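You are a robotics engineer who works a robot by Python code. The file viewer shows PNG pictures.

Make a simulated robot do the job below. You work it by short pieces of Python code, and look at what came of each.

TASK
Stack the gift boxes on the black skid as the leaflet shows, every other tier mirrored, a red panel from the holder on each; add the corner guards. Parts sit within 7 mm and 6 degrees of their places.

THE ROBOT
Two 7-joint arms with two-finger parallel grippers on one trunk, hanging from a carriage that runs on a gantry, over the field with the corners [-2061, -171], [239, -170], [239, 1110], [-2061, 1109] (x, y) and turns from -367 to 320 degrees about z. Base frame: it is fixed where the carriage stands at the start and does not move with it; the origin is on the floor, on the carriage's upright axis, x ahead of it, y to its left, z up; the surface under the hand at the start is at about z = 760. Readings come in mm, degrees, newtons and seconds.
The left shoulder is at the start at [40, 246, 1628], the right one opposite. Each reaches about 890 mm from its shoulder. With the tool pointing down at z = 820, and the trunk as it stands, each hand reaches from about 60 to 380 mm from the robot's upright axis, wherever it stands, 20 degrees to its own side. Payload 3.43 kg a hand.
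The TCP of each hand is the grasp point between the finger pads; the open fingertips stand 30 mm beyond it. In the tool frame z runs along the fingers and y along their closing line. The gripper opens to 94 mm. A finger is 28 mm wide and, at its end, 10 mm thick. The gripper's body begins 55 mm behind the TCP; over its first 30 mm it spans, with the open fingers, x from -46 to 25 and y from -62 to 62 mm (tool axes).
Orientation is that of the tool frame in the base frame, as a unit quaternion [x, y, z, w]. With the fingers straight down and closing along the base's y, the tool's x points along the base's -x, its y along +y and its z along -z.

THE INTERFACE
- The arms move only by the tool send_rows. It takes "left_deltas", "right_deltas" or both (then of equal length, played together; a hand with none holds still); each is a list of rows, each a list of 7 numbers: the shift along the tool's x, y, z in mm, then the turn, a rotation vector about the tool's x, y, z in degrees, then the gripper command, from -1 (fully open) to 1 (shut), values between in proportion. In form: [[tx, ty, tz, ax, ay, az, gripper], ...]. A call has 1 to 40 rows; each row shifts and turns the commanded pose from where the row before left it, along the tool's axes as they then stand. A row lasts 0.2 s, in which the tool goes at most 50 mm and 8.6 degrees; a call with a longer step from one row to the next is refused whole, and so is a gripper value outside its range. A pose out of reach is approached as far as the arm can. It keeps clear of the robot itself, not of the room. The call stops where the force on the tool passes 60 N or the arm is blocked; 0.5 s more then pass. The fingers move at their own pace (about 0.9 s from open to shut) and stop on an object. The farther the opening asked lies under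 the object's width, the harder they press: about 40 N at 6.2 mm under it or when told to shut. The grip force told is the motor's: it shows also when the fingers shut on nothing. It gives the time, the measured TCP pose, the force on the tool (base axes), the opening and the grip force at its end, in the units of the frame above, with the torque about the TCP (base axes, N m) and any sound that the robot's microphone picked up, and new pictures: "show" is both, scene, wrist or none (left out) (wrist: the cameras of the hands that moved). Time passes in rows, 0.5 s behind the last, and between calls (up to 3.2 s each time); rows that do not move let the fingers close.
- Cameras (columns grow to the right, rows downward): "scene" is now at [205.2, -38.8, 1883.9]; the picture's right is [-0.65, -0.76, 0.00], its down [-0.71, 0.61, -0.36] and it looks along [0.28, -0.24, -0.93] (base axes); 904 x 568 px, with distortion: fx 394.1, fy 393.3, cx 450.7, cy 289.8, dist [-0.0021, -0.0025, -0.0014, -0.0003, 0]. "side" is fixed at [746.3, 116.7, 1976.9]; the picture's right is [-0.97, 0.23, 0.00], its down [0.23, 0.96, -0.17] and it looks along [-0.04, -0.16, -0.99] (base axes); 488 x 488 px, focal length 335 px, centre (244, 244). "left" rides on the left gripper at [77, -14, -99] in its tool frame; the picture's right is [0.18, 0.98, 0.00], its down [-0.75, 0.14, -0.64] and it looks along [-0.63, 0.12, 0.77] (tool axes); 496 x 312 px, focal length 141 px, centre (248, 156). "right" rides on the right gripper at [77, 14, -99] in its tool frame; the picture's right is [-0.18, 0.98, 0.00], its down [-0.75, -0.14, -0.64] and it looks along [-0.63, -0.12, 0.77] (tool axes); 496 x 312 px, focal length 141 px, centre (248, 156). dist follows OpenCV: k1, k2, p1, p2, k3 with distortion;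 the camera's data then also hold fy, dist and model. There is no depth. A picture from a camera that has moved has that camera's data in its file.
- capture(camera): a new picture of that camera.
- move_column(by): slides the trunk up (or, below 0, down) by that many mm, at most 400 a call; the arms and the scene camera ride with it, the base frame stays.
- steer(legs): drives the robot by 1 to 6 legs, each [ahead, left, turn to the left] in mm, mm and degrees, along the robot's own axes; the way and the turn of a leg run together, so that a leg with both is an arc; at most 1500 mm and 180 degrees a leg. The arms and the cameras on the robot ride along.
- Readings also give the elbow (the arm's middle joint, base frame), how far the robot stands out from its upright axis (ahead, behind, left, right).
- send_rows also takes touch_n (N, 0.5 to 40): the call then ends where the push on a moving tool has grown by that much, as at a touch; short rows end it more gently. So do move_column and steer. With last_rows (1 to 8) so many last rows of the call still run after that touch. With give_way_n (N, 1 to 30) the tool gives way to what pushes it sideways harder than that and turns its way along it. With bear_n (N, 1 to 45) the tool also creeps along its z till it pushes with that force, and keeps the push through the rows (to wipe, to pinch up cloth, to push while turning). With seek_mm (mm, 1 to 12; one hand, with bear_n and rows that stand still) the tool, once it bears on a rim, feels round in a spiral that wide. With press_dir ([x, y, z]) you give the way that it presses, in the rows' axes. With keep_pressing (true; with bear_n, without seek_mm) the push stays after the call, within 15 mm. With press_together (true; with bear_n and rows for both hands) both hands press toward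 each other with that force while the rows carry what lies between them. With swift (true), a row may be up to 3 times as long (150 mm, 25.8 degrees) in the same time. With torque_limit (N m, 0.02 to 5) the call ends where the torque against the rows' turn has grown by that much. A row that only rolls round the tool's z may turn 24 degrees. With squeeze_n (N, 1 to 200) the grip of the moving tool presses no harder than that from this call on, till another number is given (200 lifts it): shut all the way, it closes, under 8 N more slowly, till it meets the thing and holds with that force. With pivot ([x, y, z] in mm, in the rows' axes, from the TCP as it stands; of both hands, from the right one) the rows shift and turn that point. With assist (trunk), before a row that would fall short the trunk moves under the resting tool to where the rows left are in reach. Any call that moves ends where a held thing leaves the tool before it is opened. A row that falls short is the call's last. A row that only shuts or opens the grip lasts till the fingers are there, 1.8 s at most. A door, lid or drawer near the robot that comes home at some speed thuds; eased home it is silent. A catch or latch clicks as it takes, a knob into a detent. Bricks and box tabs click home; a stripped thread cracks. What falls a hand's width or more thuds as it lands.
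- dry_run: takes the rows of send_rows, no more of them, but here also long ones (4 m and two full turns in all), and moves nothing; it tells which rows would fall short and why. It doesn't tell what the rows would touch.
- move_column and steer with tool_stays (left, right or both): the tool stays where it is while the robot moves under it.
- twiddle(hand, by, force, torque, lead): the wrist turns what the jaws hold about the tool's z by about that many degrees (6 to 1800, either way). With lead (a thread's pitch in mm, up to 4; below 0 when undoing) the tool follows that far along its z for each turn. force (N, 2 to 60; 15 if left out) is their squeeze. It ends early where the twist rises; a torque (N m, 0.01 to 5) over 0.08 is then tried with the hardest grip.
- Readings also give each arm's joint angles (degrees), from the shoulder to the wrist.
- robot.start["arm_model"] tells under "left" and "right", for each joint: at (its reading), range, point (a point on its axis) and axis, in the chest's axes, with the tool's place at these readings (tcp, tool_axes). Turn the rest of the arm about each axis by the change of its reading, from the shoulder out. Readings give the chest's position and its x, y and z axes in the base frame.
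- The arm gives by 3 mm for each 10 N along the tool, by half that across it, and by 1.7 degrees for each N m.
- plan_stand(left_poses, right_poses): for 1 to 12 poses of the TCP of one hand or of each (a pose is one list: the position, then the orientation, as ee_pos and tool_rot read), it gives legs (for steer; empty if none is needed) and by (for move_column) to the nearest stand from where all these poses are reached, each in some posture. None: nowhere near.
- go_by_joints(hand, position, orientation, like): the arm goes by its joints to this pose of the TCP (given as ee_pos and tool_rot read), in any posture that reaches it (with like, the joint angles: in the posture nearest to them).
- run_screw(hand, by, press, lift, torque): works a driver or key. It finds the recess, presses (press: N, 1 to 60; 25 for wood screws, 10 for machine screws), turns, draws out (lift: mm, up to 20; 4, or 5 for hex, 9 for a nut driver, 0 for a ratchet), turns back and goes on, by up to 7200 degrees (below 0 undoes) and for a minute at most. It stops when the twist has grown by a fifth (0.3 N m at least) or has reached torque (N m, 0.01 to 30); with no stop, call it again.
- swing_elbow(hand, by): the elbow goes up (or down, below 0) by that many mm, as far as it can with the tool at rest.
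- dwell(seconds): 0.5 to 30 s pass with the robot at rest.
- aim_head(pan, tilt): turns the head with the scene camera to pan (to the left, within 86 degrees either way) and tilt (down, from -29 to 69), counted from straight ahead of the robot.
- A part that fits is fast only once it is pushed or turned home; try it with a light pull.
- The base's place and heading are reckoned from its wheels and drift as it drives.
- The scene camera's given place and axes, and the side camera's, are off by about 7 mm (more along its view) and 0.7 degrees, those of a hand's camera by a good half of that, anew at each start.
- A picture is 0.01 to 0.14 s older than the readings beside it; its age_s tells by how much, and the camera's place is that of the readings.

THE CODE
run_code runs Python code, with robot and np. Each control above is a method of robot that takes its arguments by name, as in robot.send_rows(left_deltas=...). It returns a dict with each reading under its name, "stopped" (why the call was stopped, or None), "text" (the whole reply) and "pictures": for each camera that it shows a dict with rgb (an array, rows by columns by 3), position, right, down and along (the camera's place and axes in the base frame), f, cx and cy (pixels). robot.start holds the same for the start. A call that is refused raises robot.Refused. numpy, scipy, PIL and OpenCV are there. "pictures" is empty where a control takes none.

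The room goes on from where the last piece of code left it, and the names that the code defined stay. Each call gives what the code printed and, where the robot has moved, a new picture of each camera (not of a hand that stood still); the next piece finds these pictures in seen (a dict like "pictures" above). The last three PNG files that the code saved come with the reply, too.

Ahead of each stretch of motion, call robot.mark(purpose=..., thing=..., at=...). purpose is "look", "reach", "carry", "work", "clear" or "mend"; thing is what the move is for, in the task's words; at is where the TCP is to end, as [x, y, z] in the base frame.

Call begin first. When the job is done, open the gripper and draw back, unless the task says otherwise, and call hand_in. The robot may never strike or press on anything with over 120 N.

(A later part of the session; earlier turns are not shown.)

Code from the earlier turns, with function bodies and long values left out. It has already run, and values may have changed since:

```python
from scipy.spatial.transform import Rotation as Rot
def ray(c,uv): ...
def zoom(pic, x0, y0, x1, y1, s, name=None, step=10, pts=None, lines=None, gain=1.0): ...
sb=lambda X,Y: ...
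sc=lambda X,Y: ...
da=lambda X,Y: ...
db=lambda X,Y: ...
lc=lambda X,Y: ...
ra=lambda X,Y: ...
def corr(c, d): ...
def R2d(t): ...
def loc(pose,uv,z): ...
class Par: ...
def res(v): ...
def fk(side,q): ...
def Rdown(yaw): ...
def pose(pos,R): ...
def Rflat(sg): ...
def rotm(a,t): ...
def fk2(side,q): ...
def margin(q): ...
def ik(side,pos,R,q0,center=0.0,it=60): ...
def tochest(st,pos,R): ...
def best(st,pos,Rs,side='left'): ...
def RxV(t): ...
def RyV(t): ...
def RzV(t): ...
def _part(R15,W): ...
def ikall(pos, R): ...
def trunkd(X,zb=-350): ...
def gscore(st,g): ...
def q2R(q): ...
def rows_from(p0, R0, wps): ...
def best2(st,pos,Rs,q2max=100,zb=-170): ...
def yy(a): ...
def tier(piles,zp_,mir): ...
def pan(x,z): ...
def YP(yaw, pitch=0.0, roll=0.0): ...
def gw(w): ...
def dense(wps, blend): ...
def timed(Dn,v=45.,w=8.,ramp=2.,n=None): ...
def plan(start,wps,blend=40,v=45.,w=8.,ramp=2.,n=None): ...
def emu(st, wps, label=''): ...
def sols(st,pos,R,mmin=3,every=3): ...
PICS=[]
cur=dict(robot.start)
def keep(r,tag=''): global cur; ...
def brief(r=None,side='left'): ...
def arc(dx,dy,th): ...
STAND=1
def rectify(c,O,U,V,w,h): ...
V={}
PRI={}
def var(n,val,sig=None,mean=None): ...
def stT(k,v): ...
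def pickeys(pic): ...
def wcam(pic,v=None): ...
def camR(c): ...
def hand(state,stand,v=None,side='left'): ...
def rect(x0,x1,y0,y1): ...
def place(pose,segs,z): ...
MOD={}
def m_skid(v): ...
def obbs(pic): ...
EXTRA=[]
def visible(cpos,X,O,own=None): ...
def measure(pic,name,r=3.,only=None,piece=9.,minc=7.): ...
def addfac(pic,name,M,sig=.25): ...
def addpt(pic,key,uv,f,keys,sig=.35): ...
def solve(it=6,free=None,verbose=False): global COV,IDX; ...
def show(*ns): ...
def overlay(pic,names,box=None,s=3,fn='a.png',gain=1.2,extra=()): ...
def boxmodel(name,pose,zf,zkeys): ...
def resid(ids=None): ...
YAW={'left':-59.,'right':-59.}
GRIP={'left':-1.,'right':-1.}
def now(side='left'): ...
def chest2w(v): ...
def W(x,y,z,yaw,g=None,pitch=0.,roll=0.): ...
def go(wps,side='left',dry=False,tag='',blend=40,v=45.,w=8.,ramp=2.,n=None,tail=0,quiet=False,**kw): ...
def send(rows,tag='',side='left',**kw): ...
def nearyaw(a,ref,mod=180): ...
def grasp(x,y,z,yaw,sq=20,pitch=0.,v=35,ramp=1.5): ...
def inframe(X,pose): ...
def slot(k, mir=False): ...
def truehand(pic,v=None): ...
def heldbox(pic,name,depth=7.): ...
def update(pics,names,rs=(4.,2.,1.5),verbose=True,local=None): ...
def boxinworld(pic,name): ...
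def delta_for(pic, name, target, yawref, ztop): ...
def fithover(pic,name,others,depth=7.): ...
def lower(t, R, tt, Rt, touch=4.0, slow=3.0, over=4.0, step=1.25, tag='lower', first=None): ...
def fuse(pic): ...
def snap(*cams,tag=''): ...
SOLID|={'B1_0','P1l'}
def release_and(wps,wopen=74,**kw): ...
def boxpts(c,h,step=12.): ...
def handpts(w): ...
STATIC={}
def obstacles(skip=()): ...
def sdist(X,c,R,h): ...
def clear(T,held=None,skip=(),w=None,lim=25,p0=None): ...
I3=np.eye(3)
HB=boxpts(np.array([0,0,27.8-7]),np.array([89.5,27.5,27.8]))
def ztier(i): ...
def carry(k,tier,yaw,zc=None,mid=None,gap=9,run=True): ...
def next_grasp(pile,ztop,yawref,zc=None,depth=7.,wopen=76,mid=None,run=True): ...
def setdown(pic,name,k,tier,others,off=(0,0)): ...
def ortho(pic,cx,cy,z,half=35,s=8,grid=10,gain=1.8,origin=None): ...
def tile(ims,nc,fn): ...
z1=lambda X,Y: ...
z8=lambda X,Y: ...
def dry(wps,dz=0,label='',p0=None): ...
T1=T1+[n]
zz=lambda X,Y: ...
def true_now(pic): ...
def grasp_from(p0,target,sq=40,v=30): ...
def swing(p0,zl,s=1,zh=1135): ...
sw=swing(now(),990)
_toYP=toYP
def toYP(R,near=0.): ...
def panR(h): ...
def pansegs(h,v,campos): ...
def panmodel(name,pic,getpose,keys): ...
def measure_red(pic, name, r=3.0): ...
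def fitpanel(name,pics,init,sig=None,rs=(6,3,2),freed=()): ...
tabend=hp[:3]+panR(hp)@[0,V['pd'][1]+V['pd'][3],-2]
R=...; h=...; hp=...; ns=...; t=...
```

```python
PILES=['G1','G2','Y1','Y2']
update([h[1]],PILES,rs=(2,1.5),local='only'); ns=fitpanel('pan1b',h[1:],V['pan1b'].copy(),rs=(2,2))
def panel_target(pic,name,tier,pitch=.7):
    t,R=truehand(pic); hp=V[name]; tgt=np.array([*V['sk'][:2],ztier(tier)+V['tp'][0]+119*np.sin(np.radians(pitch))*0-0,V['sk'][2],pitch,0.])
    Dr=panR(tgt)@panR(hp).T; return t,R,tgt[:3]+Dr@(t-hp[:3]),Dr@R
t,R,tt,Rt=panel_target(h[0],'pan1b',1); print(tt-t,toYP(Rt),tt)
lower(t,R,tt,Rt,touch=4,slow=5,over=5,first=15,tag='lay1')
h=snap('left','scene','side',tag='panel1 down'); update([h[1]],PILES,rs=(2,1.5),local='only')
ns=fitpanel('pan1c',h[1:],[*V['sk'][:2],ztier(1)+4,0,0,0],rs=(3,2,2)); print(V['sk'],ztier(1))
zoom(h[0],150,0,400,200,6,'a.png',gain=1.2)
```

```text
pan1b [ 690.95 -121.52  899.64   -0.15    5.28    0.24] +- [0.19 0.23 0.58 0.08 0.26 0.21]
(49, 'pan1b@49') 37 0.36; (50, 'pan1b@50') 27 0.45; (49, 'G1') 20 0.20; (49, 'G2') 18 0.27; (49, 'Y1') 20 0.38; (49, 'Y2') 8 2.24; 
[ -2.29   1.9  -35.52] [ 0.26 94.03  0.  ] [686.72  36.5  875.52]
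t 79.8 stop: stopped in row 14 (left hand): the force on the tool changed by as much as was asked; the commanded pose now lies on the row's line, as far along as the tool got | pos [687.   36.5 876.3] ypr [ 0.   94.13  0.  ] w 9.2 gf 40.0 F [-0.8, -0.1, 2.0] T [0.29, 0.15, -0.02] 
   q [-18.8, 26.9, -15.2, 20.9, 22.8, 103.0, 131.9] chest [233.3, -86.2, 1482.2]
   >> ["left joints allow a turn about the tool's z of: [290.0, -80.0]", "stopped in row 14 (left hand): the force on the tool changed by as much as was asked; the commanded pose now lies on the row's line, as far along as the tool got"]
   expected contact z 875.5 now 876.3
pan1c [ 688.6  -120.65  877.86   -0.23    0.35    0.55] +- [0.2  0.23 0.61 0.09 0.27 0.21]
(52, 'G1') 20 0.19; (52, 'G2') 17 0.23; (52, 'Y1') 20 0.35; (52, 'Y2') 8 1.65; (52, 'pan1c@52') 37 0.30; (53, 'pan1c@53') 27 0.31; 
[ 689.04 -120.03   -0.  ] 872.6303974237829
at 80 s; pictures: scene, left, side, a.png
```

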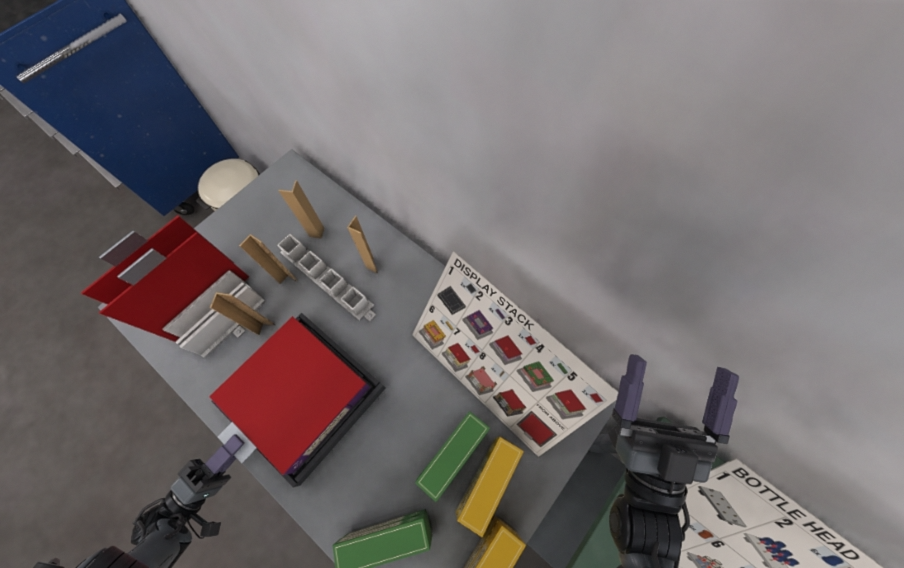

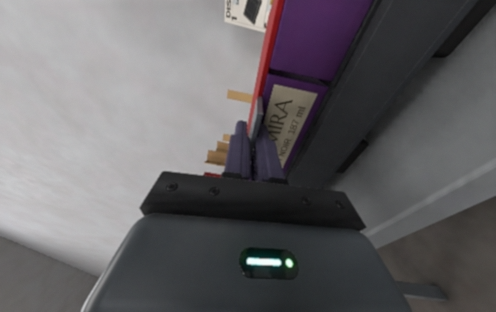

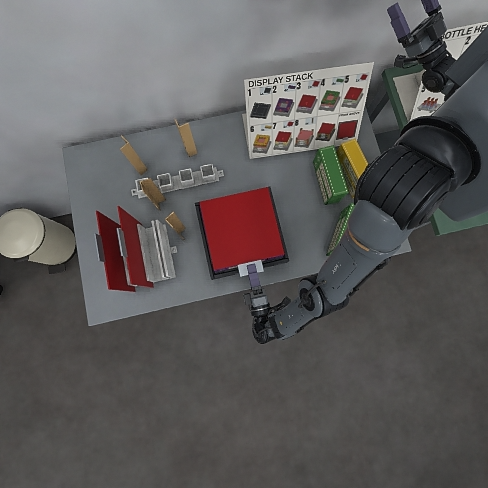

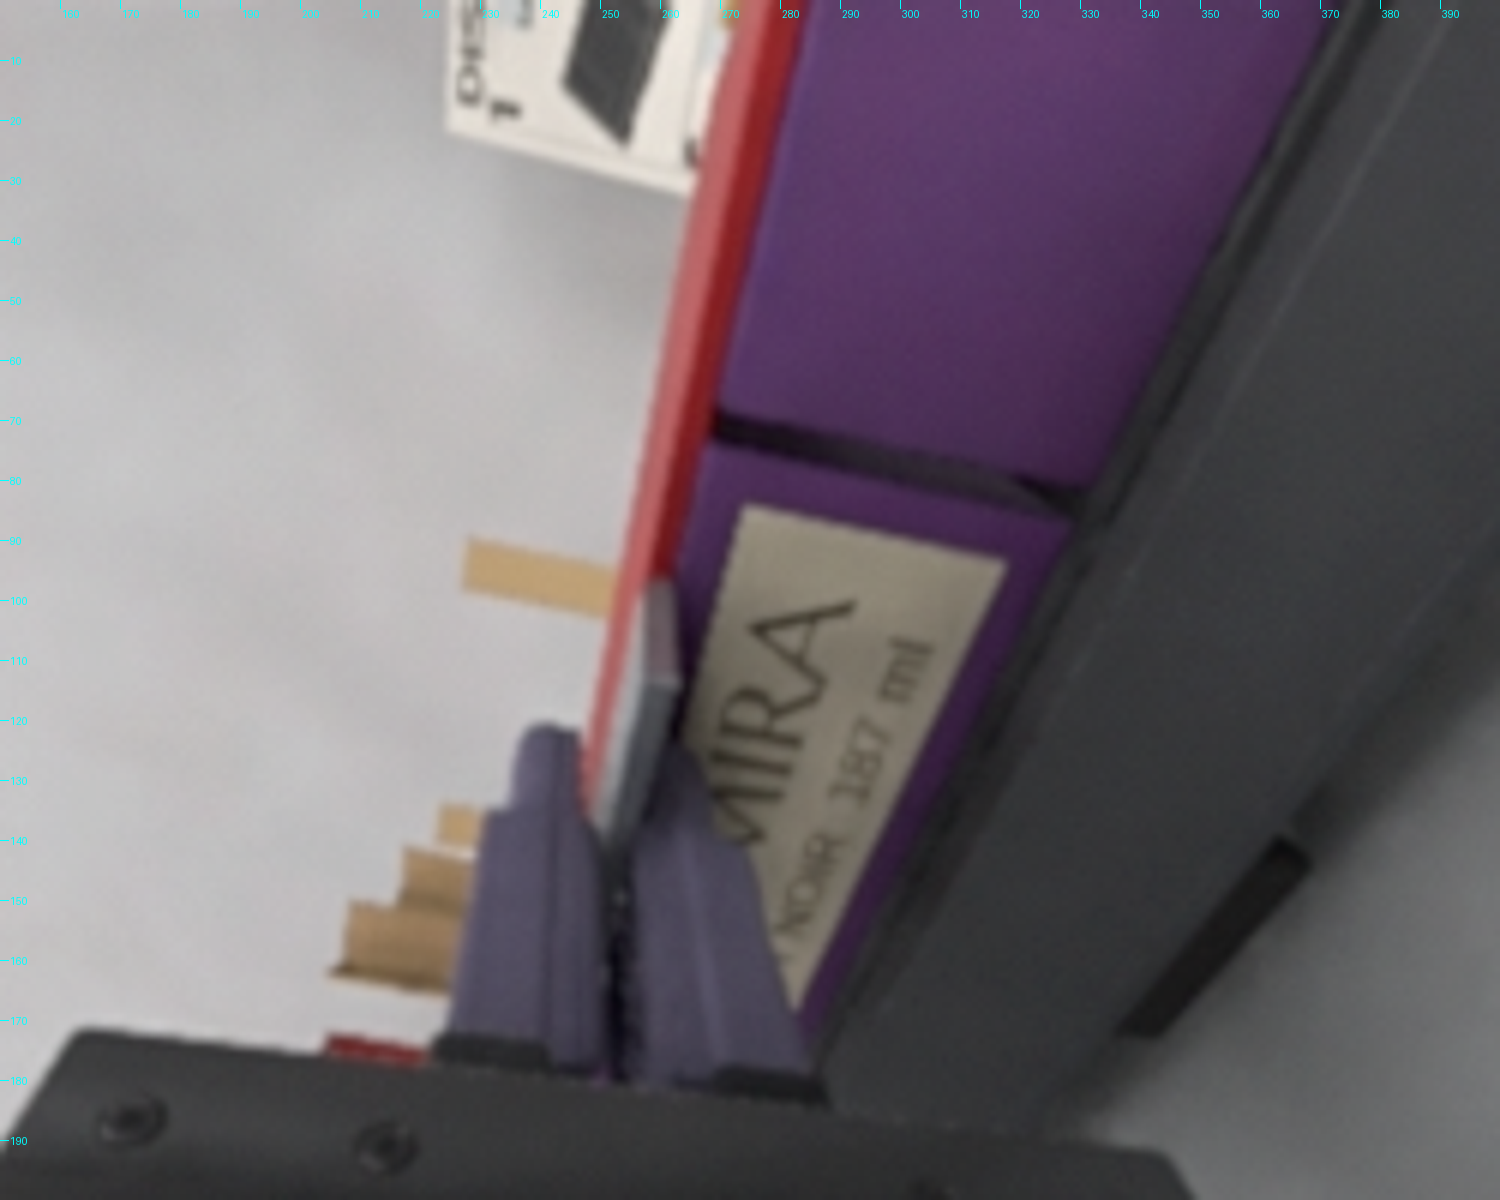

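```python
q=PICS[20]; c=wcam(q); t,R=truehand(q)
for uv in [(161,171),(345,191.5),(139.5,207),(367,227),(83,311),(411,311)]:
    d=R.T@ray(c,uv)[0]; o=R.T@(c['position']-t); print(uv,(o+d*(25-o[0])/d[0]).round(1))
def addpanel(tier,pose):
    z=ztier(tier)+V['tp'][0]/2; Rz=rotm((0,0,1),np.radians(pose[3]))
    STATIC['sheet%d'%tier]=(np.r_[pose[:2],z],Rz,np.array([119.4,119.4,2.])); STATIC['stab%d'%tier]=(np.r_[pose[:2],z]+Rz@[0,139.3,0],Rz,np.array([40,20,2.]))
addpanel(1,V['pan1c'])
def from_panel(pile,ztop,yawref,run=False,depth=7.):
    p0=now(); g0=gw(44); p0[6]=g0; x,y,th=V[pile]; yaw=nearyaw(th,yawref); g=gw(76); z=p0[2]
    wps=[W(p0[0],92,z+9,0,g0,pitch=79),W(625,95,z+85,yaw*.2,gw(60),pitch=50),W(470,-30,max(z+85,985),yaw*.7,g,pitch=10),W(x,y,ztop+65,yaw,g),W(x,y,ztop-depth,yaw,g)]
    rows,T=plan(p0,wps,[25,70,80,30],ramp=2.5); res=clear(T,p0=p0); rows=[[0]*6+[g0]]+rows
    d=robot.dry_run(left_deltas=rows)['text']; print(len(rows),d)
    if run and 'every row' in d:
        YAW['left']=yaw; r=send(rows+[[0]*6+[g],[0]*6+[1.]],'grasp '+pile,squeeze_n=20); SOLID.discard(pile); return r['stopped'] is None and 55<r['left_width']<64
from_panel('G1',V['zt'][0]+2*V['H'][0],-90)
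```

```text
(161, 171) [ 25.  -47.1 -55.8]
(345, 191.5) [ 25.   46.7 -55.2]
(139.5, 207) [ 25.  -46.5 -73.7]
(367, 227) [ 25.   46.4 -73.8]
(83, 311) [ 25.  -44.5 -99. ]
(411, 311) [ 25.   43.2 -98.6]
   clearance: [(5.9, 'hand', 'B1_1', (686, 37, 876)), (7.5, 'hand', 'G1', (328, -250, 863)), (8.7, 'hand', 'Y1', (328, -250, 870)), (12.0, 'hand', 'stab1', (686, 65, 881)), (15.3, 'hand', 'sheet1', (686, 37, 876)), (19.3, 'hand', 'G1_', (328, -250, 863)), (23.7, 'hand', 'Y1_', (328, -250, 863))]
24 every row is in reach
at 80 s; pictures: scene, side
```

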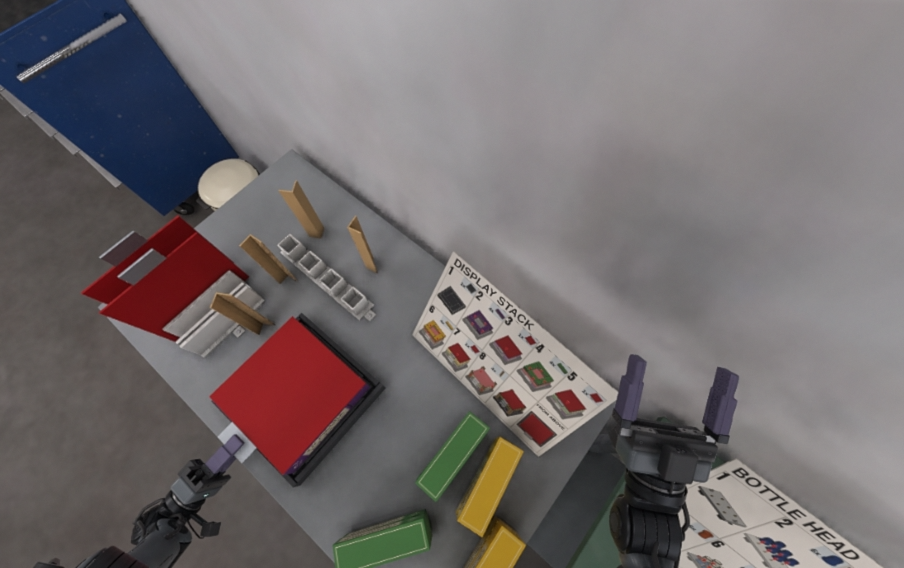

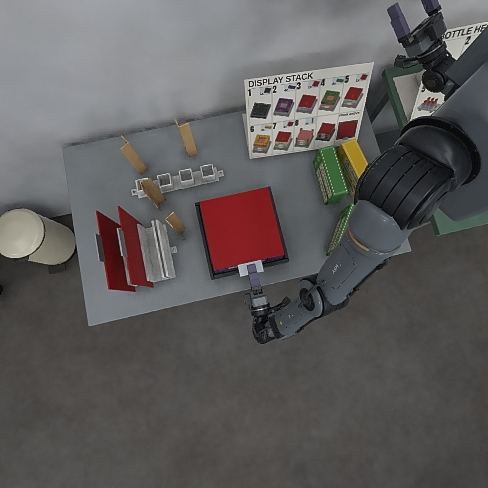

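```python
def handpts(w):
    P_=[boxpts(np.array([0,s*(w/2+5),16.]),np.array([14,5,14.]),7) for s in (1,-1)]+[boxpts(np.array([0,s*(w/2+6.5),-26.]),np.array([15,9,29.]),8) for s in (1,-1)]
    P_+=[boxpts(np.array([-10.5,0,-70.]),np.array([36,max(47.5,w/2+15),15.])),boxpts(np.array([-10.5,0,-110.]),np.array([36,47.5,25.])),boxpts(np.array([0,0,-185.]),np.array([48,55,55.]),20),boxpts(np.array([80,-14,-110.]),np.array([24,22,24.])),boxpts(np.array([45,-10,-130.]),np.array([25,12,15.]))]
    return np.vstack(P_)
def from_panel(pile,ztop,yawref,run=False,depth=8.,mid=None):
    p0=now(); g0=gw(44); p0[6]=g0; x,y,th=V[pile]; yaw=nearyaw(th,yawref); g=gw(76); z=p0[2]
    wps=[W(p0[0],92,z+9,0,g0,pitch=79),W(625,95,z+85,yaw*.2,gw(60),pitch=50),mid or W(470,-30,max(z+85,985),yaw*.7,g,pitch=10),W(x,y,ztop+75,yaw,g),W(x,y,ztop+45,yaw,g)]
    rows,T=plan(p0,wps,[25,70,80,30],ramp=2.5); res=clear(T,p0=p0); rows=[[0]*6+[g0]]+rows
    d=robot.dry_run(left_deltas=rows)['text']; print(len(rows),d)
    if run and 'every row' in d:
        YAW['left']=yaw; r=send(rows,'to '+pile); return r['stopped'] is None
ztp=V['zt'][0]+2*V['H'][0]
robot.mark(purpose='reach',thing='green gift box',at=[float(V['G1'][0]),float(V['G1'][1]),float(ztp-8)])
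if from_panel('G1',ztp,-90,run=True):
    h=snap('left','scene','side',tag='over G1'); update(h[:2],PILES,rs=(3,2))
    ns=fitpanel('pan1',h[1:],V['pan1c'].copy(),rs=(2,2)); show('G1','Y1','sk')
    overlay(h[0],PILES,None,3,'a.png')
```

```text
clearance: [(6.0, 'hand', 'B1_1', (686, 37, 876)), (14.7, 'hand', 'stab1', (686, 42, 877)), (17.9, 'hand', 'sheet1', (686, 37, 876)), (18.3, 'hand', 'G1', (328, -250, 915)), (23.1, 'hand', 'Y1', (328, -250, 915))]
23 every row is in reach
t 86.9 stop: None | pos [ 327.4 -250.   912.8] ypr [-89.03  -0.32  -0.  ] w 76.2 gf 0.1 F [0.5, 0.1, -0.4] T [-0.02, -0.01, 0.02] 
   q [47.0, 8.4, -107.9, 97.9, -71.6, -45.6, 148.7] chest [233.3, -86.1, 1481.8]
   >> ["left joints allow a turn about the tool's z of: [350.0, -30.0]"]
n 2910 med|r| 0.14 frac>3 0.008
pan1 [ 688.47 -120.7   876.94   -0.35    0.37    0.52] +- [0.23 0.37 1.22 0.16 0.68 0.82]
(55, 'G2') 17 0.21; (55, 'Y1') 12 0.14; (55, 'Y2') 8 0.26; (55, 'pan1@55') 9 0.30; (56, 'pan1@56') 25 0.19; 
G1 [ 328.68 -249.8    90.88] +- 
Y1 [ 233.65 -255.55   99.49] +- 
sk [ 689.01 -120.     -0.02] +-
at 87 s; pictures: scene, left, side, a.png
```

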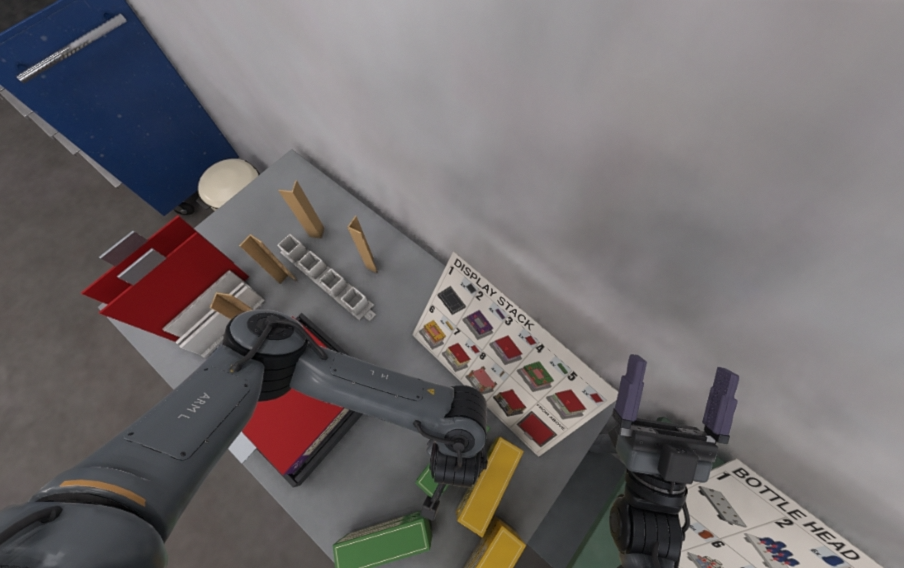

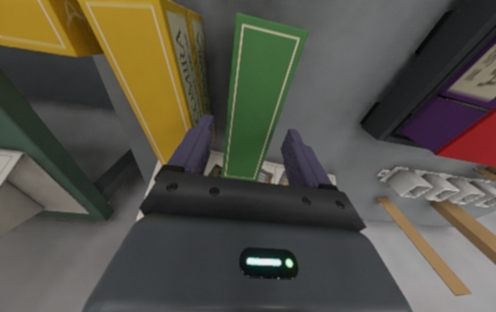

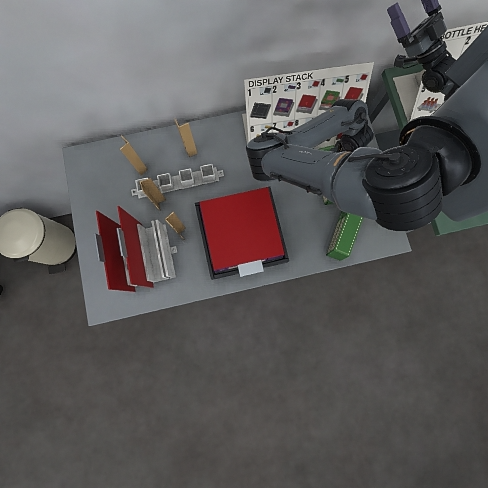

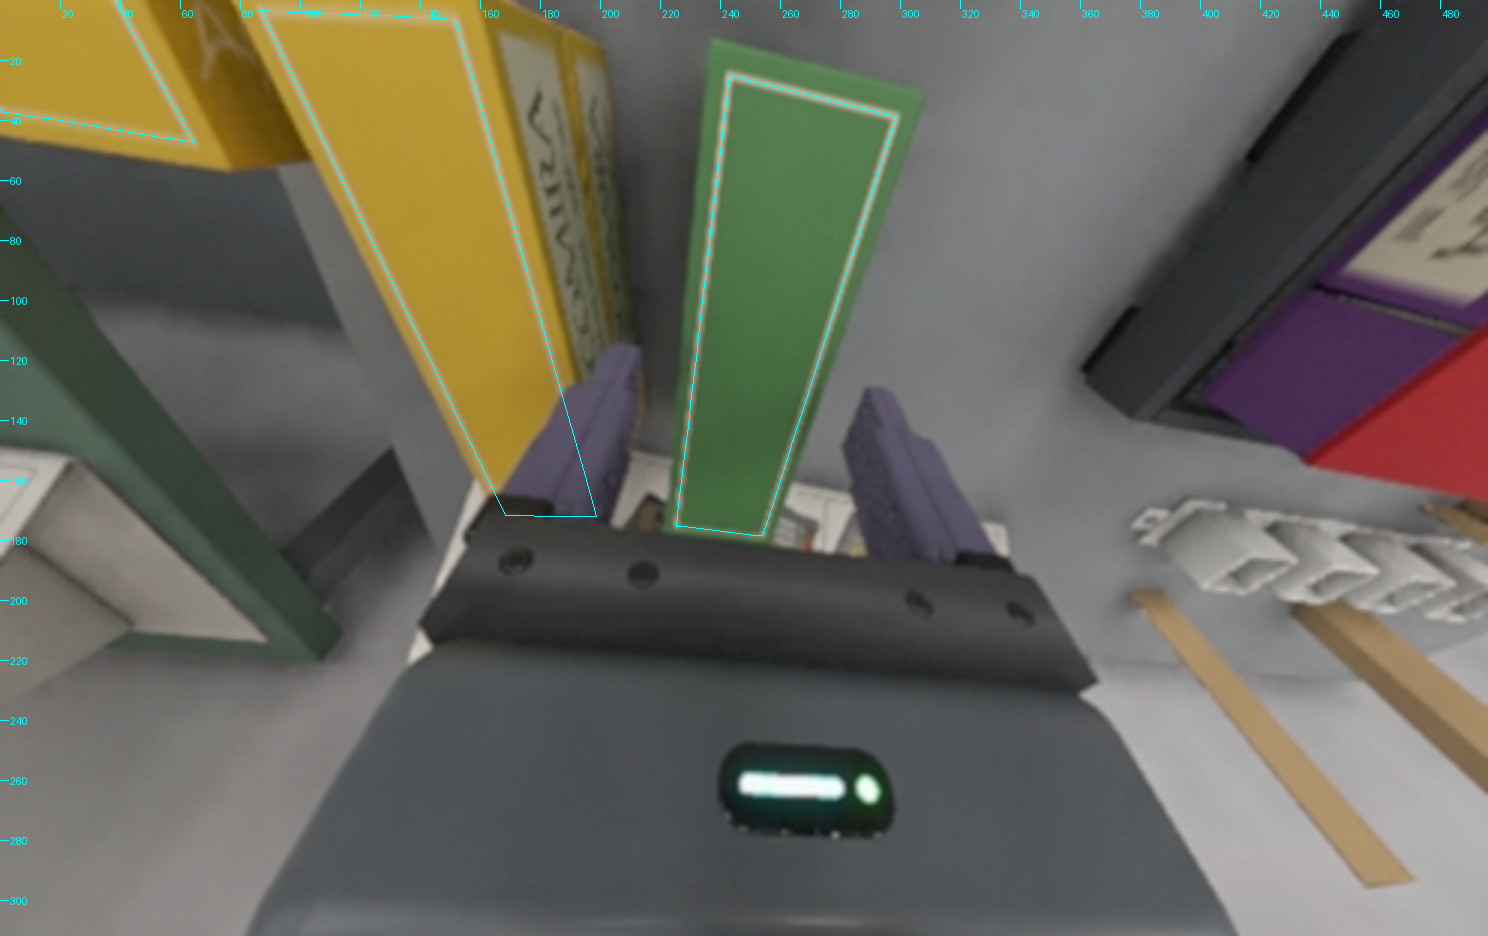

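```python
REST={}
def restpanel(tier,init):
    n='R%d'%tier; var(n,[init[0],init[1],init[3]],[3,3,1]); REST[tier]=n
def restfac(pics,tier,r_=2.5):
    n=REST[tier]
    for q in pics:
        m=panmodel(n,q,lambda v:np.array([v[n][0],v[n][1],v['zd'][0]+tier*(v['H'][0]+v['tp'][0]),v[n][2],0,0]),[n,'zd','H'])
        M=measure_red(q,m,r_)
        addfac(q,m,M,sig=.45 if q['cam']=='left' else .3)
restpanel(1,V['pan1']); restfac(h,1,3); solve(it=3); show('R1','tp','pd'); resid([q['id'] for q in h])
x,y,th=V['G1']; grasp_from(true_now(h[0]),W(x,y,ztp-8,th-180),sq=20,v=35); SOLID.discard('G1')
boxmodel('G1l',V['G1'].copy(),lambda v:v['zt'][0]+v['H'][0],['zt','H'])
def fithover(pics,name,others,tier,depth=8.):
    pic=pics[0]; heldbox(pic,name,depth)
    for r_ in (12,4):
        addfac(pic,name,measure(pic,name,r=r_)); solve(it=4,free={name})
    if tier>1: restfac(pics,tier-1,4); solve(it=3,free={'n%d'%pic['id']}); restfac(pics,tier-1,2.5)
    update(pics[1:],others,rs=(2,2),local='only') if len(pics)>1 else None
    update([pic],list(others)+[name],rs=(4,2.5)); show(name,'n%d'%pic['id']); resid([pic['id']])
s=slot(0,True); robot.mark(purpose='carry',thing='green gift box',at=[float(s[0]),float(s[1]),float(ztier(2)-8)])
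if 55<cur['left_width']<64 and carry(0,2,-90,gap=-35,zc=975):
    SOLID.add('G1l'); h=snap('left','scene','side',tag='hover g1'); fithover(h,'hg1',['G1l','G2','Y1','Y2'],2); show('R1','tp','G1l')
    overlay(h[0],['hg1','R1@%d'%h[0]['id']],None,3,'a.png')
    t,R,tt,Rt=delta_for(h[0],'hg1',slot(0,True),-90,ztier(2)); print(tt-t,toYP(R),toYP(Rt))
```

```text
R1 [ 688.83 -120.5    -0.33] +- [0.32 0.35 0.14]
tp [3.56] +- [0.71]
pd [119.58 119.4   39.33  39.91] +- [0.13 0.12 0.16 0.19]
(54, 'G1') 21 0.27; (54, 'Y1') 21 0.29; (54, 'Y2') 11 0.23; (55, 'G2') 17 0.26; (55, 'Y1') 12 0.08; (55, 'Y2') 8 0.29; (55, 'pan1@55') 9 0.30; (56, 'pan1@56') 25 0.25; (54, 'R1@54') 14 0.35; (55, 'R1@55') 9 0.40; (56, 'R1@56') 25 0.47; 
t 89.2 stop: None | pos [ 329.9 -248.2  864.5] ypr [-89.03  -0.24   0.08] w 60.5 gf 19.9 F [0.8, 0.2, 1.2] T [-0.06, 0.01, -0.03] 
   q [43.9, 8.3, -110.9, 89.6, -60.4, -45.5, 137.7] chest [233.5, -86.1, 1481.8]
   >> ["left joints allow a turn about the tool's z of: [340.0, -220.0]"]
   clearance: [(20.7, 'held', 'sheet1', (780, -90, 945)), (24.3, 'held', 'B1_0', (780, -90, 945)), (24.3, 'held', 'B1_1', (780, -90, 945)), (24.9, 'held', 'B1_3', (780, -90, 945))]
dry 16 rows: every row is in reach
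t 93.0 stop: None | pos [779.4 -94.9 944.9] ypr [-90.16   0.08  -0.08] w 60.5 gf 19.8 F [0.8, 0.1, -3.5] T [-0.03, -0.02, 0.01] 
   q [64.7, 76.8, -115.7, 101.9, -40.9, -14.6, 78.6] chest [231.2, -85.2, 1481.7]
   >> ["left joints allow a turn about the tool's z of: [250.0, -90.0]"]
n 3143 med|r| 0.14 frac>3 0.007
hg1 [-0.66 -0.12 -7.43  0.01  0.02  0.02] +- [0.26 0.15 0.53 0.4  0.37 0.1 ]
n57 [ 0.02  0.1  -0.12 -0.03 -0.06 -0.02] +- [0.45 0.48 0.44 0.06 0.05 0.06]
(57, 'hg1') 23 0.03; (57, 'R1@57') 8 0.21; (57, 'G1l') 10 0.51; 
R1 [ 688.79 -120.39   -0.39] +- [0.28 0.29 0.08]
tp [4.14] +- [0.39]
G1l [ 328.62 -249.91   89.41] +- [0.32 0.42 0.16]
[  2.22   4.35 -18.49] [-90.18   0.11  -0.15] [-90.01  -0.01  -0.02]
at 93 s; pictures: scene, left, side, a.png
```

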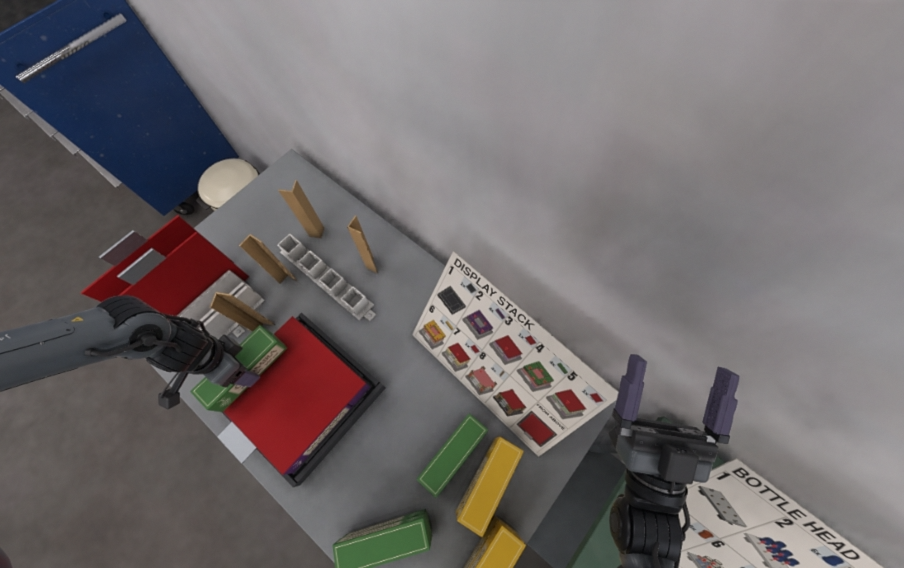

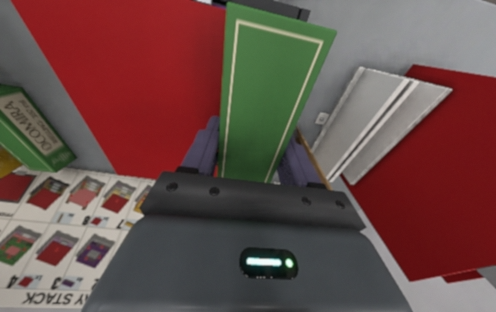

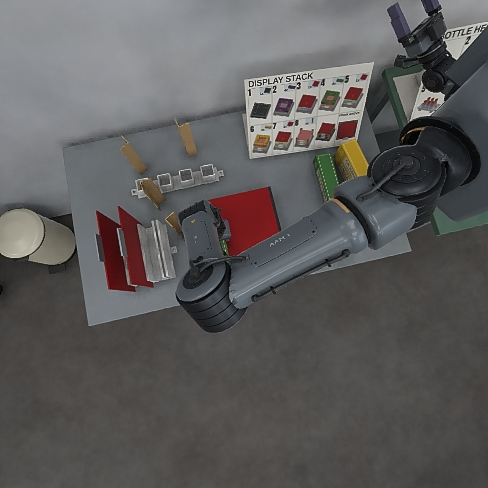

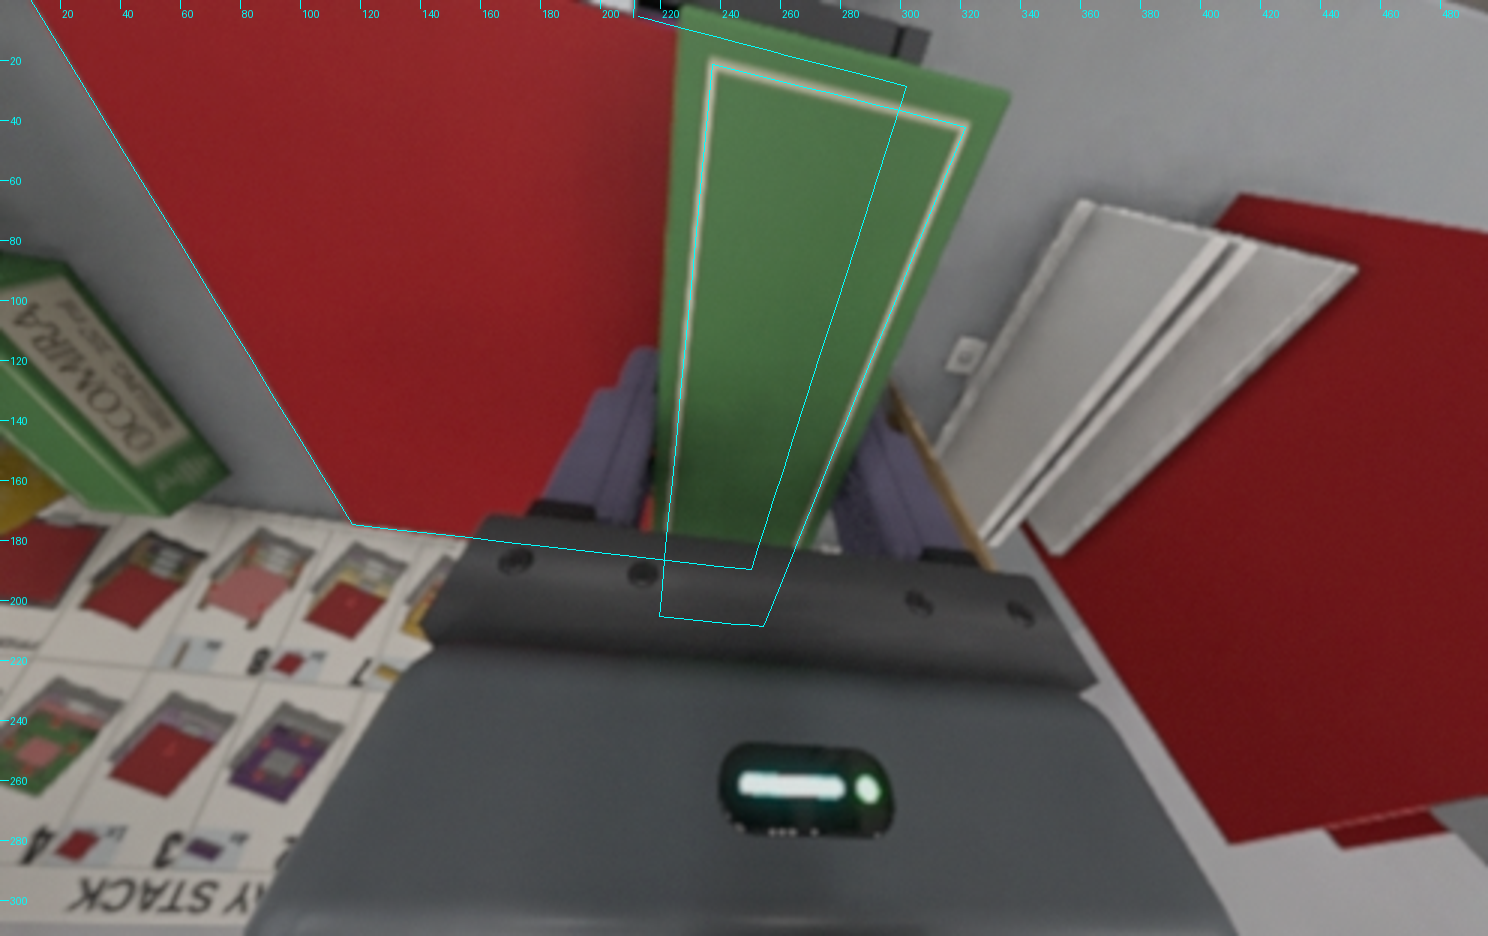

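```python
def setdown(pic,name,k,tier,others,off=(0,0)):
    s=slot(k,tier==2)+np.r_[off,0]; t,R,tt,Rt=delta_for(pic,name,s,YAW['left'],ztier(tier)); r=lower(t,R,tt,Rt)
    q=snap('left',tag='set '+name); heldbox(q,name+'b',8); V[name+'b']=V[name].copy()
    if tier>1: restfac([q],tier-1,4); solve(it=3,free={'n%d'%q['id']}); restfac([q],tier-1,2.5)
    update([q],list(others)+[name+'b'],rs=(4,2.5))
    b,Rb=boxinworld(q,name+'b'); s=slot(k,tier==2); ya=toYP(Rb); print('   box top centre',b,'off by',(b-np.r_[s[:2],ztier(tier)]).round(1),'yaw',round(nearyaw(ya[0],s[2])-s[2],2),'tilt',ya[1:])
    n='B%d_%d'%(tier,k); keys=['zd','H']+(['tp'] if tier>1 else [])
    boxmodel(n,[b[0],b[1],nearyaw(ya[0],s[2])],lambda v:v['zd'][0]+tier*v['H'][0]+(tier-1)*v['tp'][0],keys); PRI[n]=(V[n].copy(),np.array([1.5,1.5,.7]))
    return n,b-np.r_[s[:2],ztier(tier)],q
def cycle(pile,ztop,yawref,k,tier,yawp,name,others,thing,after=None,**kw):
    global h
    robot.mark(purpose='reach',thing=thing,at=[float(V[pile][0]),float(V[pile][1]),float(ztop-8)])
    if not next_grasp(pile,ztop,yawref,depth=8,**kw.get('g',{})): return False
    return cycle2(pile,k,tier,yawp,name,others,thing,after,**kw)
def cycle2(pile,k,tier,yawp,name,others,thing,after=None,**kw):
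    global h
    if after: boxmodel(after,V[pile].copy(),lambda v:v['zt'][0]+v['H'][0],['zt','H'])
    s=slot(k,tier==2); robot.mark(purpose='carry',thing=thing,at=[float(s[0]),float(s[1]),float(ztier(tier)-8)])
    if not carry(k,tier,yawp,**kw.get('c',{})): return False
    if after: SOLID.add(after)
    h=snap('left','scene','side',tag='hover '+name); fithover(h,name,others+([after] if after else []),tier); show(*[o for o in others if o[0]=='B'],*([after] if after else []))
    overlay(h[0],[name,'R%d@%d'%(tier-1,h[0]['id'])]+[o for o in others if o[0]=='B'],None,3,'a.png')
    t,R,tt,Rt=delta_for(h[0],name,slot(k,tier==2),yawp,ztier(tier)); print(tt-t,toYP(R),toYP(Rt)); return True
n,e,q=setdown(h[0],'hg1',0,2,['G1l'])
T2=[n]
if np.abs(e).max()<2.5:
    EXTRA[:]=[]; SOLID.add(n)
    cycle('G1l',V['zt'][0]+V['H'][0],-90,3,2,0,'hg2',T2+['G2','Y1','Y2'],'green gift box')
```

```text
t 94.9 stop: stopped in row 7 (left hand): the force on the tool changed by as much as was asked; the commanded pose now lies on the row's line, as far along as the tool got | pos [782.6 -87.3 925.9] ypr [-90.16   0.08  -0.08] w 60.5 gf 19.7 F [0.4, -0.5, -3.4] T [-0.02, 0.01, -0.02] 
   q [62.4, 75.3, -116.2, 99.1, -37.8, -13.9, 77.5] chest [231.2, -85.2, 1481.7]
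   >> ["left joints allow a turn about the tool's z of: [250.0, -90.0]", "stopped in row 7 (left hand): the force on the tool changed by as much as was asked; the commanded pose now lies on the row's line, as far along as the tool got"]
   expected contact z 925.7 now 925.9
n 3183 med|r| 0.14 frac>3 0.008
   box top centre [780.98 -88.26 933.78] off by [0.2 2.2 0.6] yaw -0.18 tilt [ 0.08 -0.08]
   clearance: [(6.4, 'hand', 'B2_0', (782, -87, 934)), (6.9, 'hand', 'Y1', (328, -249, 807)), (8.0, 'hand', 'G1l', (328, -249, 807)), (10.4, 'hand', 'Y1_', (328, -249, 818)), (18.1, 'hand', 'table', (328, -249, 807)), (22.0, 'hand', 'sheet1', (782, -87, 928))]
t 100.7 stop: None | pos [ 330.8 -254.   807.3] ypr [-90.65  -0.24   0.24] w 60.5 gf 16.1 F [-0.1, -0.2, 0.1] T [0.0, -0.08, -0.01] 
   q [45.7, 2.5, -122.3, 78.4, -47.8, -37.0, 133.2] chest [232.0, -84.9, 1481.1]
   >> ["left joints allow a turn about the tool's z of: [320.0, -200.0]"]
   clearance: [(10.9, 'held', 'B2_0', (718, -211, 990)), (22.2, 'hand', 'Y1', (330, -253, 871))]
dry 18 rows: every row is in reach
t 106.6 stop: None | pos [ 717.5 -208.1  990.6] ypr [0.23 0.23 0.12] w 60.5 gf 18.8 F [-0.6, -0.7, -3.5] T [-0.02, -0.05, 0.04] 
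   q [-10.2, -0.7, 14.5, 110.9, 11.1, -100.9, 33.7] chest [230.6, -85.7, 1481.9]
   >> ["left joints allow a turn about the tool's z of: [50.0, -170.0]"]
n 3313 med|r| 0.15 frac>3 0.007
hg2 [ 3.42 -0.07 -7.14  0.02 -0.41  0.02] +- [0.25 0.14 0.51 0.39 0.35 0.09]
n61 [ 0.5  -0.74  0.24  0.1   0.    0.02] +- [0.4  0.35 0.42 0.06 0.06 0.06]
(61, 'hg2') 24 0.04; (61, 'R1@61') 15 0.63; (61, 'B2_0') 9 0.39; 
B2_0 [782.09 -88.65  89.63] +- [0.32 0.49 0.25]
[  6.15  -3.72 -63.35] [0.15 0.22 0.17] [ 0.   -0.02  0.41]
at 107 s; pictures: scene, left, side, a.png
```

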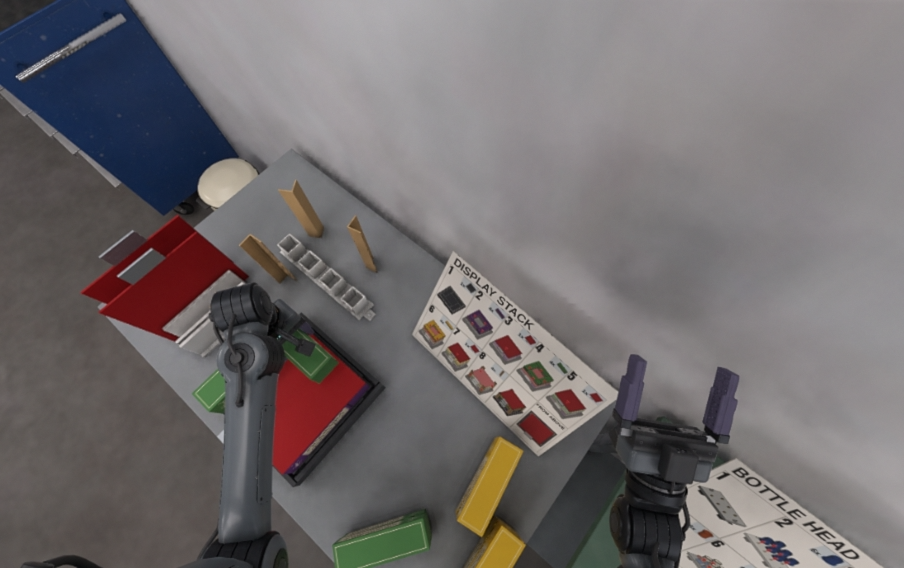

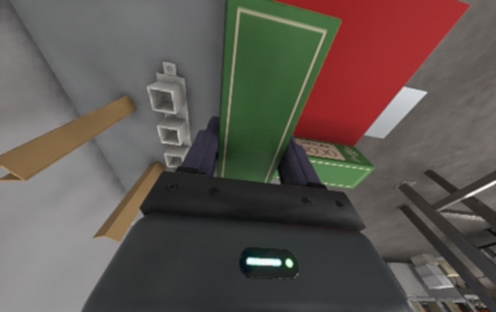

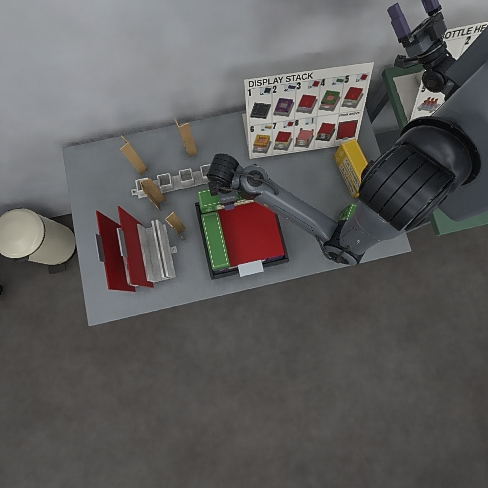

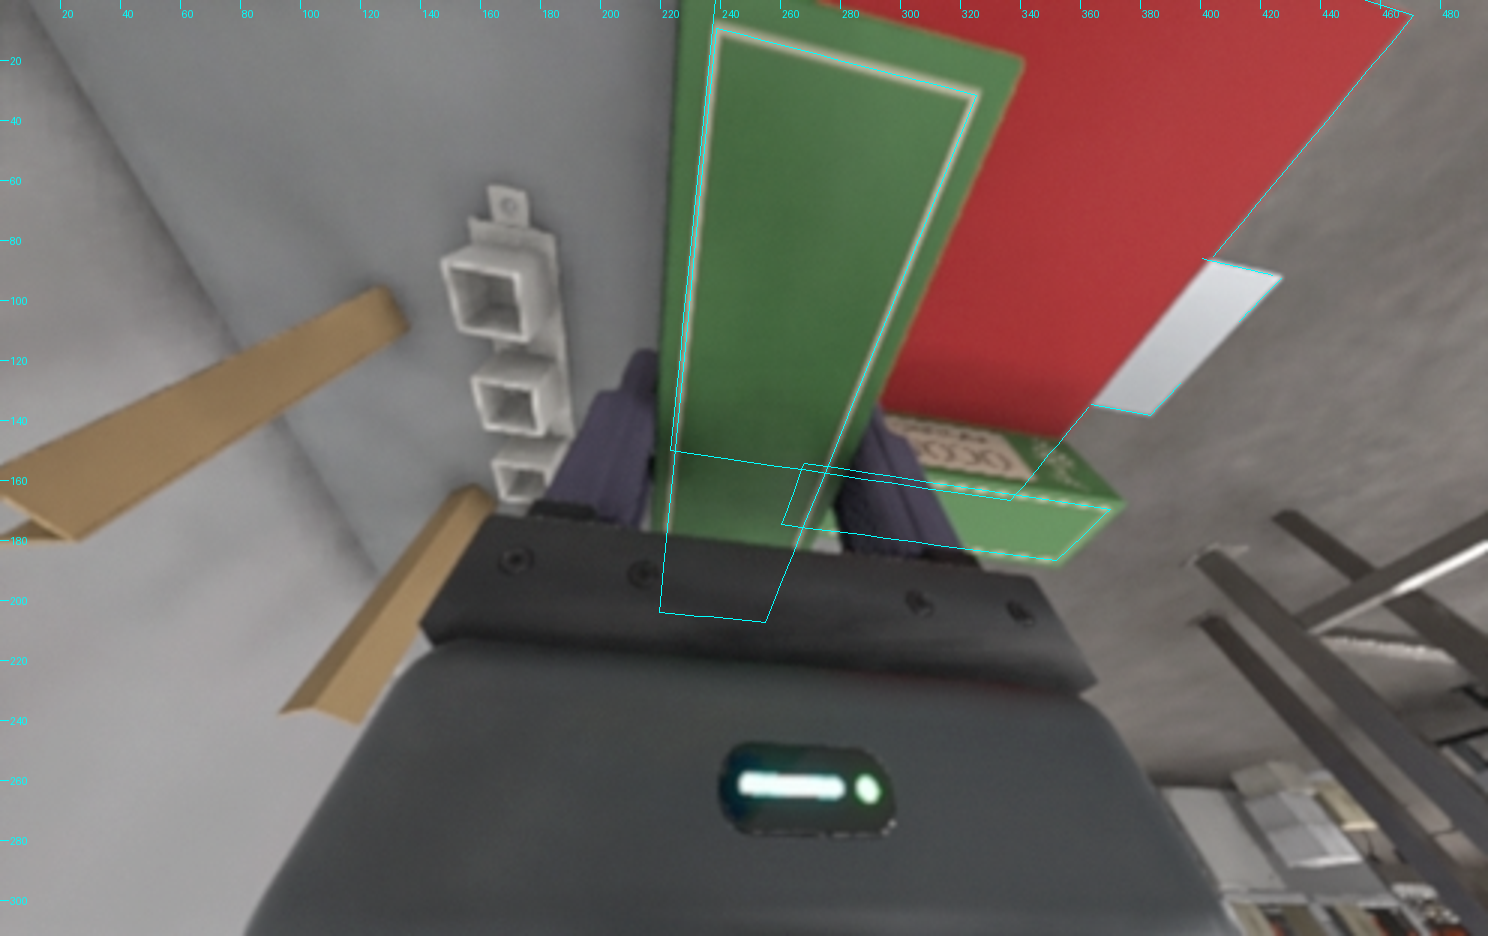

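```python
class Cmd:
    def __init__(s,t,R): s.t=np.array(t,float); s.R=R.copy(); s.P=np.diag([1.5**2]*3+[np.radians(.25)**2]*3)
    def rows(s,rows,frac=1.):
        for row in rows:
            d=s.R@np.array(row[:3]); F=np.eye(6); F[:3,3:]=-np.array([[0,-d[2],d[1]],[d[2],0,-d[0]],[-d[1],d[0],0]])
            s.P=F@s.P@F.T; s.t=s.t+d; s.R=s.R@Rot.from_rotvec(np.radians(row[3:6])).as_matrix()
        s.P+=np.diag([.1**2]*3+[np.radians(.01)**2]*3)
    def obs(s,t,R,sp=1.3,sa=.25):
        y=np.r_[t-s.t,Rot.from_matrix(R@s.R.T).as_rotvec()]; K=s.P@np.linalg.inv(s.P+np.diag([sp**2]*3+[np.radians(sa)**2]*3)); x=K@y
        s.t=s.t+x[:3]; s.R=Rot.from_rotvec(x[3:]).as_matrix()@s.R; s.P=(np.eye(6)-K)@s.P
        return np.r_[y[:3],np.degrees(y[3:])]
CM=Cmd(*truehand(h[0]))
import re
def send(rows,tag='',side='left',loaded=False,**kw):
    rows=[[float(x) for x in row] for row in rows]
    r=keep(robot.send_rows(**{side+'_deltas':rows},**kw),tag); GRIP[side]=float(rows[-1][6]); brief(r,side)
    extra=[l for l in r['text'].split('\n') if not l.startswith(('time_s','left_','right_','trunk travel','robot x','stands out','chest','head pan','left joints allow','stopped in row'))]
    if extra: print('   >>',extra)
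    if side=='left':
        t,R=hand(r,STAND)
        if r['stopped']:
            m=re.search(r'row (\d+)',r['stopped']); k=int(m.group(1)) if m else len(rows); CM.rows(rows[:k]); d=CM.R@np.array(rows[k-1][:3]); d=d/(np.linalg.norm(d)+1e-9)
            CM.P[:3,:3]+=np.outer(d,d)*25 if 'as much as was asked' in r['stopped'] else np.eye(3)*100
            if 'as much as was asked' not in r['stopped']: CM.P[3:,3:]+=np.eye(3)*np.radians(2)**2
        else: CM.rows(rows)
        print('   reading - command',CM.obs(t,R,sa=1.5 if loaded else .25).round(2))
    return r
def column(by):
    r=keep(robot.move_column(by=by),'col'); CM.t[2]+=by; CM.P[:3,:3]+=np.diag([.5,.5,1.5]); brief(); print('   reading - command',CM.obs(*hand(r,STAND),sa=1.).round(2)); return r
def now(side='left'):
    if side=='left': return np.r_[CM.t,toYP(CM.R,YAW['left']),GRIP['left']]
    t,R=hand(cur,STAND,side=side); return np.r_[t,toYP(R,YAW[side]),GRIP[side]]
def plan(start,wps,blend=40,v=45.,w=8.,ramp=2.,n=None):
    T=timed(dense([start]+list(wps),blend),v,w,ramp,n)
    R0=CM.R if np.linalg.norm(np.array(start[:3])-CM.t)<1e-6 else YP(*start[3:6])
    return rows_from(start[:3],R0,[(t[:3],YP(*t[3:6]),t[6]) for t in T]),T
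def go(wps,side='left',dry=False,tag='',blend=40,v=45.,w=8.,ramp=2.,n=None,tail=0,**kw):
    rows,T=plan(now(side),wps,blend,v,w,ramp,n); rows+=[[0.]*6+[rows[-1][6]]]*tail
    if dry:
        d=robot.dry_run(**{side+'_deltas':rows})['text']; print('dry',len(rows),'rows:',d); return 'every row is in reach' in d
    r=send(rows,tag,side,**kw); YAW[side]=T[np.argmin(np.linalg.norm(T[:,:3]-hand(r,STAND,side=side)[0],axis=1))][3]; return r
_lower=lower
def lower(t,R,tt,Rt,rho=.5,**kw):
    # half of the present lag between command and hand is expected to stay
    t2=t*rho+CM.t*(1-rho); t2[2]=t[2]
    return _lower(t2,R,tt,Rt,**kw)
def carry(k,tier,yaw,zc=None,mid=None,gap=9,run=True):
    s=slot(k,tier==2); p0=now(); zh=ztier(tier)+48.5+gap; zc=max(zc or 0,zh+24,945); yaw=nearyaw(s[2],yaw)
    wps=[W(p0[0],p0[1],zc if mid is None else mid,p0[3])]+([] if mid is None else [W(*(p0[:2]*.4+s[:2]*.6-np.array([40,0])),zc,p0[3]*.35+yaw*.65)])+[W(s[0],s[1],zc,yaw),W(s[0],s[1],zh,yaw)]
    bl=[55]*(len(wps)-2)+[16]
    rows,T=plan(p0,wps,bl); res=clear(T[2:],HB,w=60,p0=T[1])
    ok=go(wps,dry=True,blend=bl) and min([v[0] for v in res.values()]+[99])>2
    if ok and run: go(wps,blend=bl,tag='carry')
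    return ok
n,e,q=setdown(h[0],'hg2',3,2,T2,off=(-.3,.3)); T2.append(n)
```

```text
t 110.8 stop: stopped in row 18 (left hand): the force on the tool changed by as much as was asked; the commanded pose now lies on the row's line, as far along as the tool got | pos [ 722.8 -210.9  927.3] ypr [-0.   -0.23  0.34] w 60.5 gf 19.7 F [-0.3, -0.2, -3.7] T [-0.01, -0.1, 0.04] 
   q [-8.4, -2.3, 16.3, 99.7, 10.8, -91.4, 31.7] chest [230.6, -85.7, 1481.9]
   reading - command [ 0.96  0.46  4.27  0.21 -0.07 -0.  ]
   expected contact z 926.3 now 927.3
n 3355 med|r| 0.15 frac>3 0.007
   box top centre [ 719.37 -210.71  933.74] off by [0.6 1.1 0.2] yaw -0.06 tilt [-0.2  -0.03]
at 111 s; pictures: scene, left, side
```

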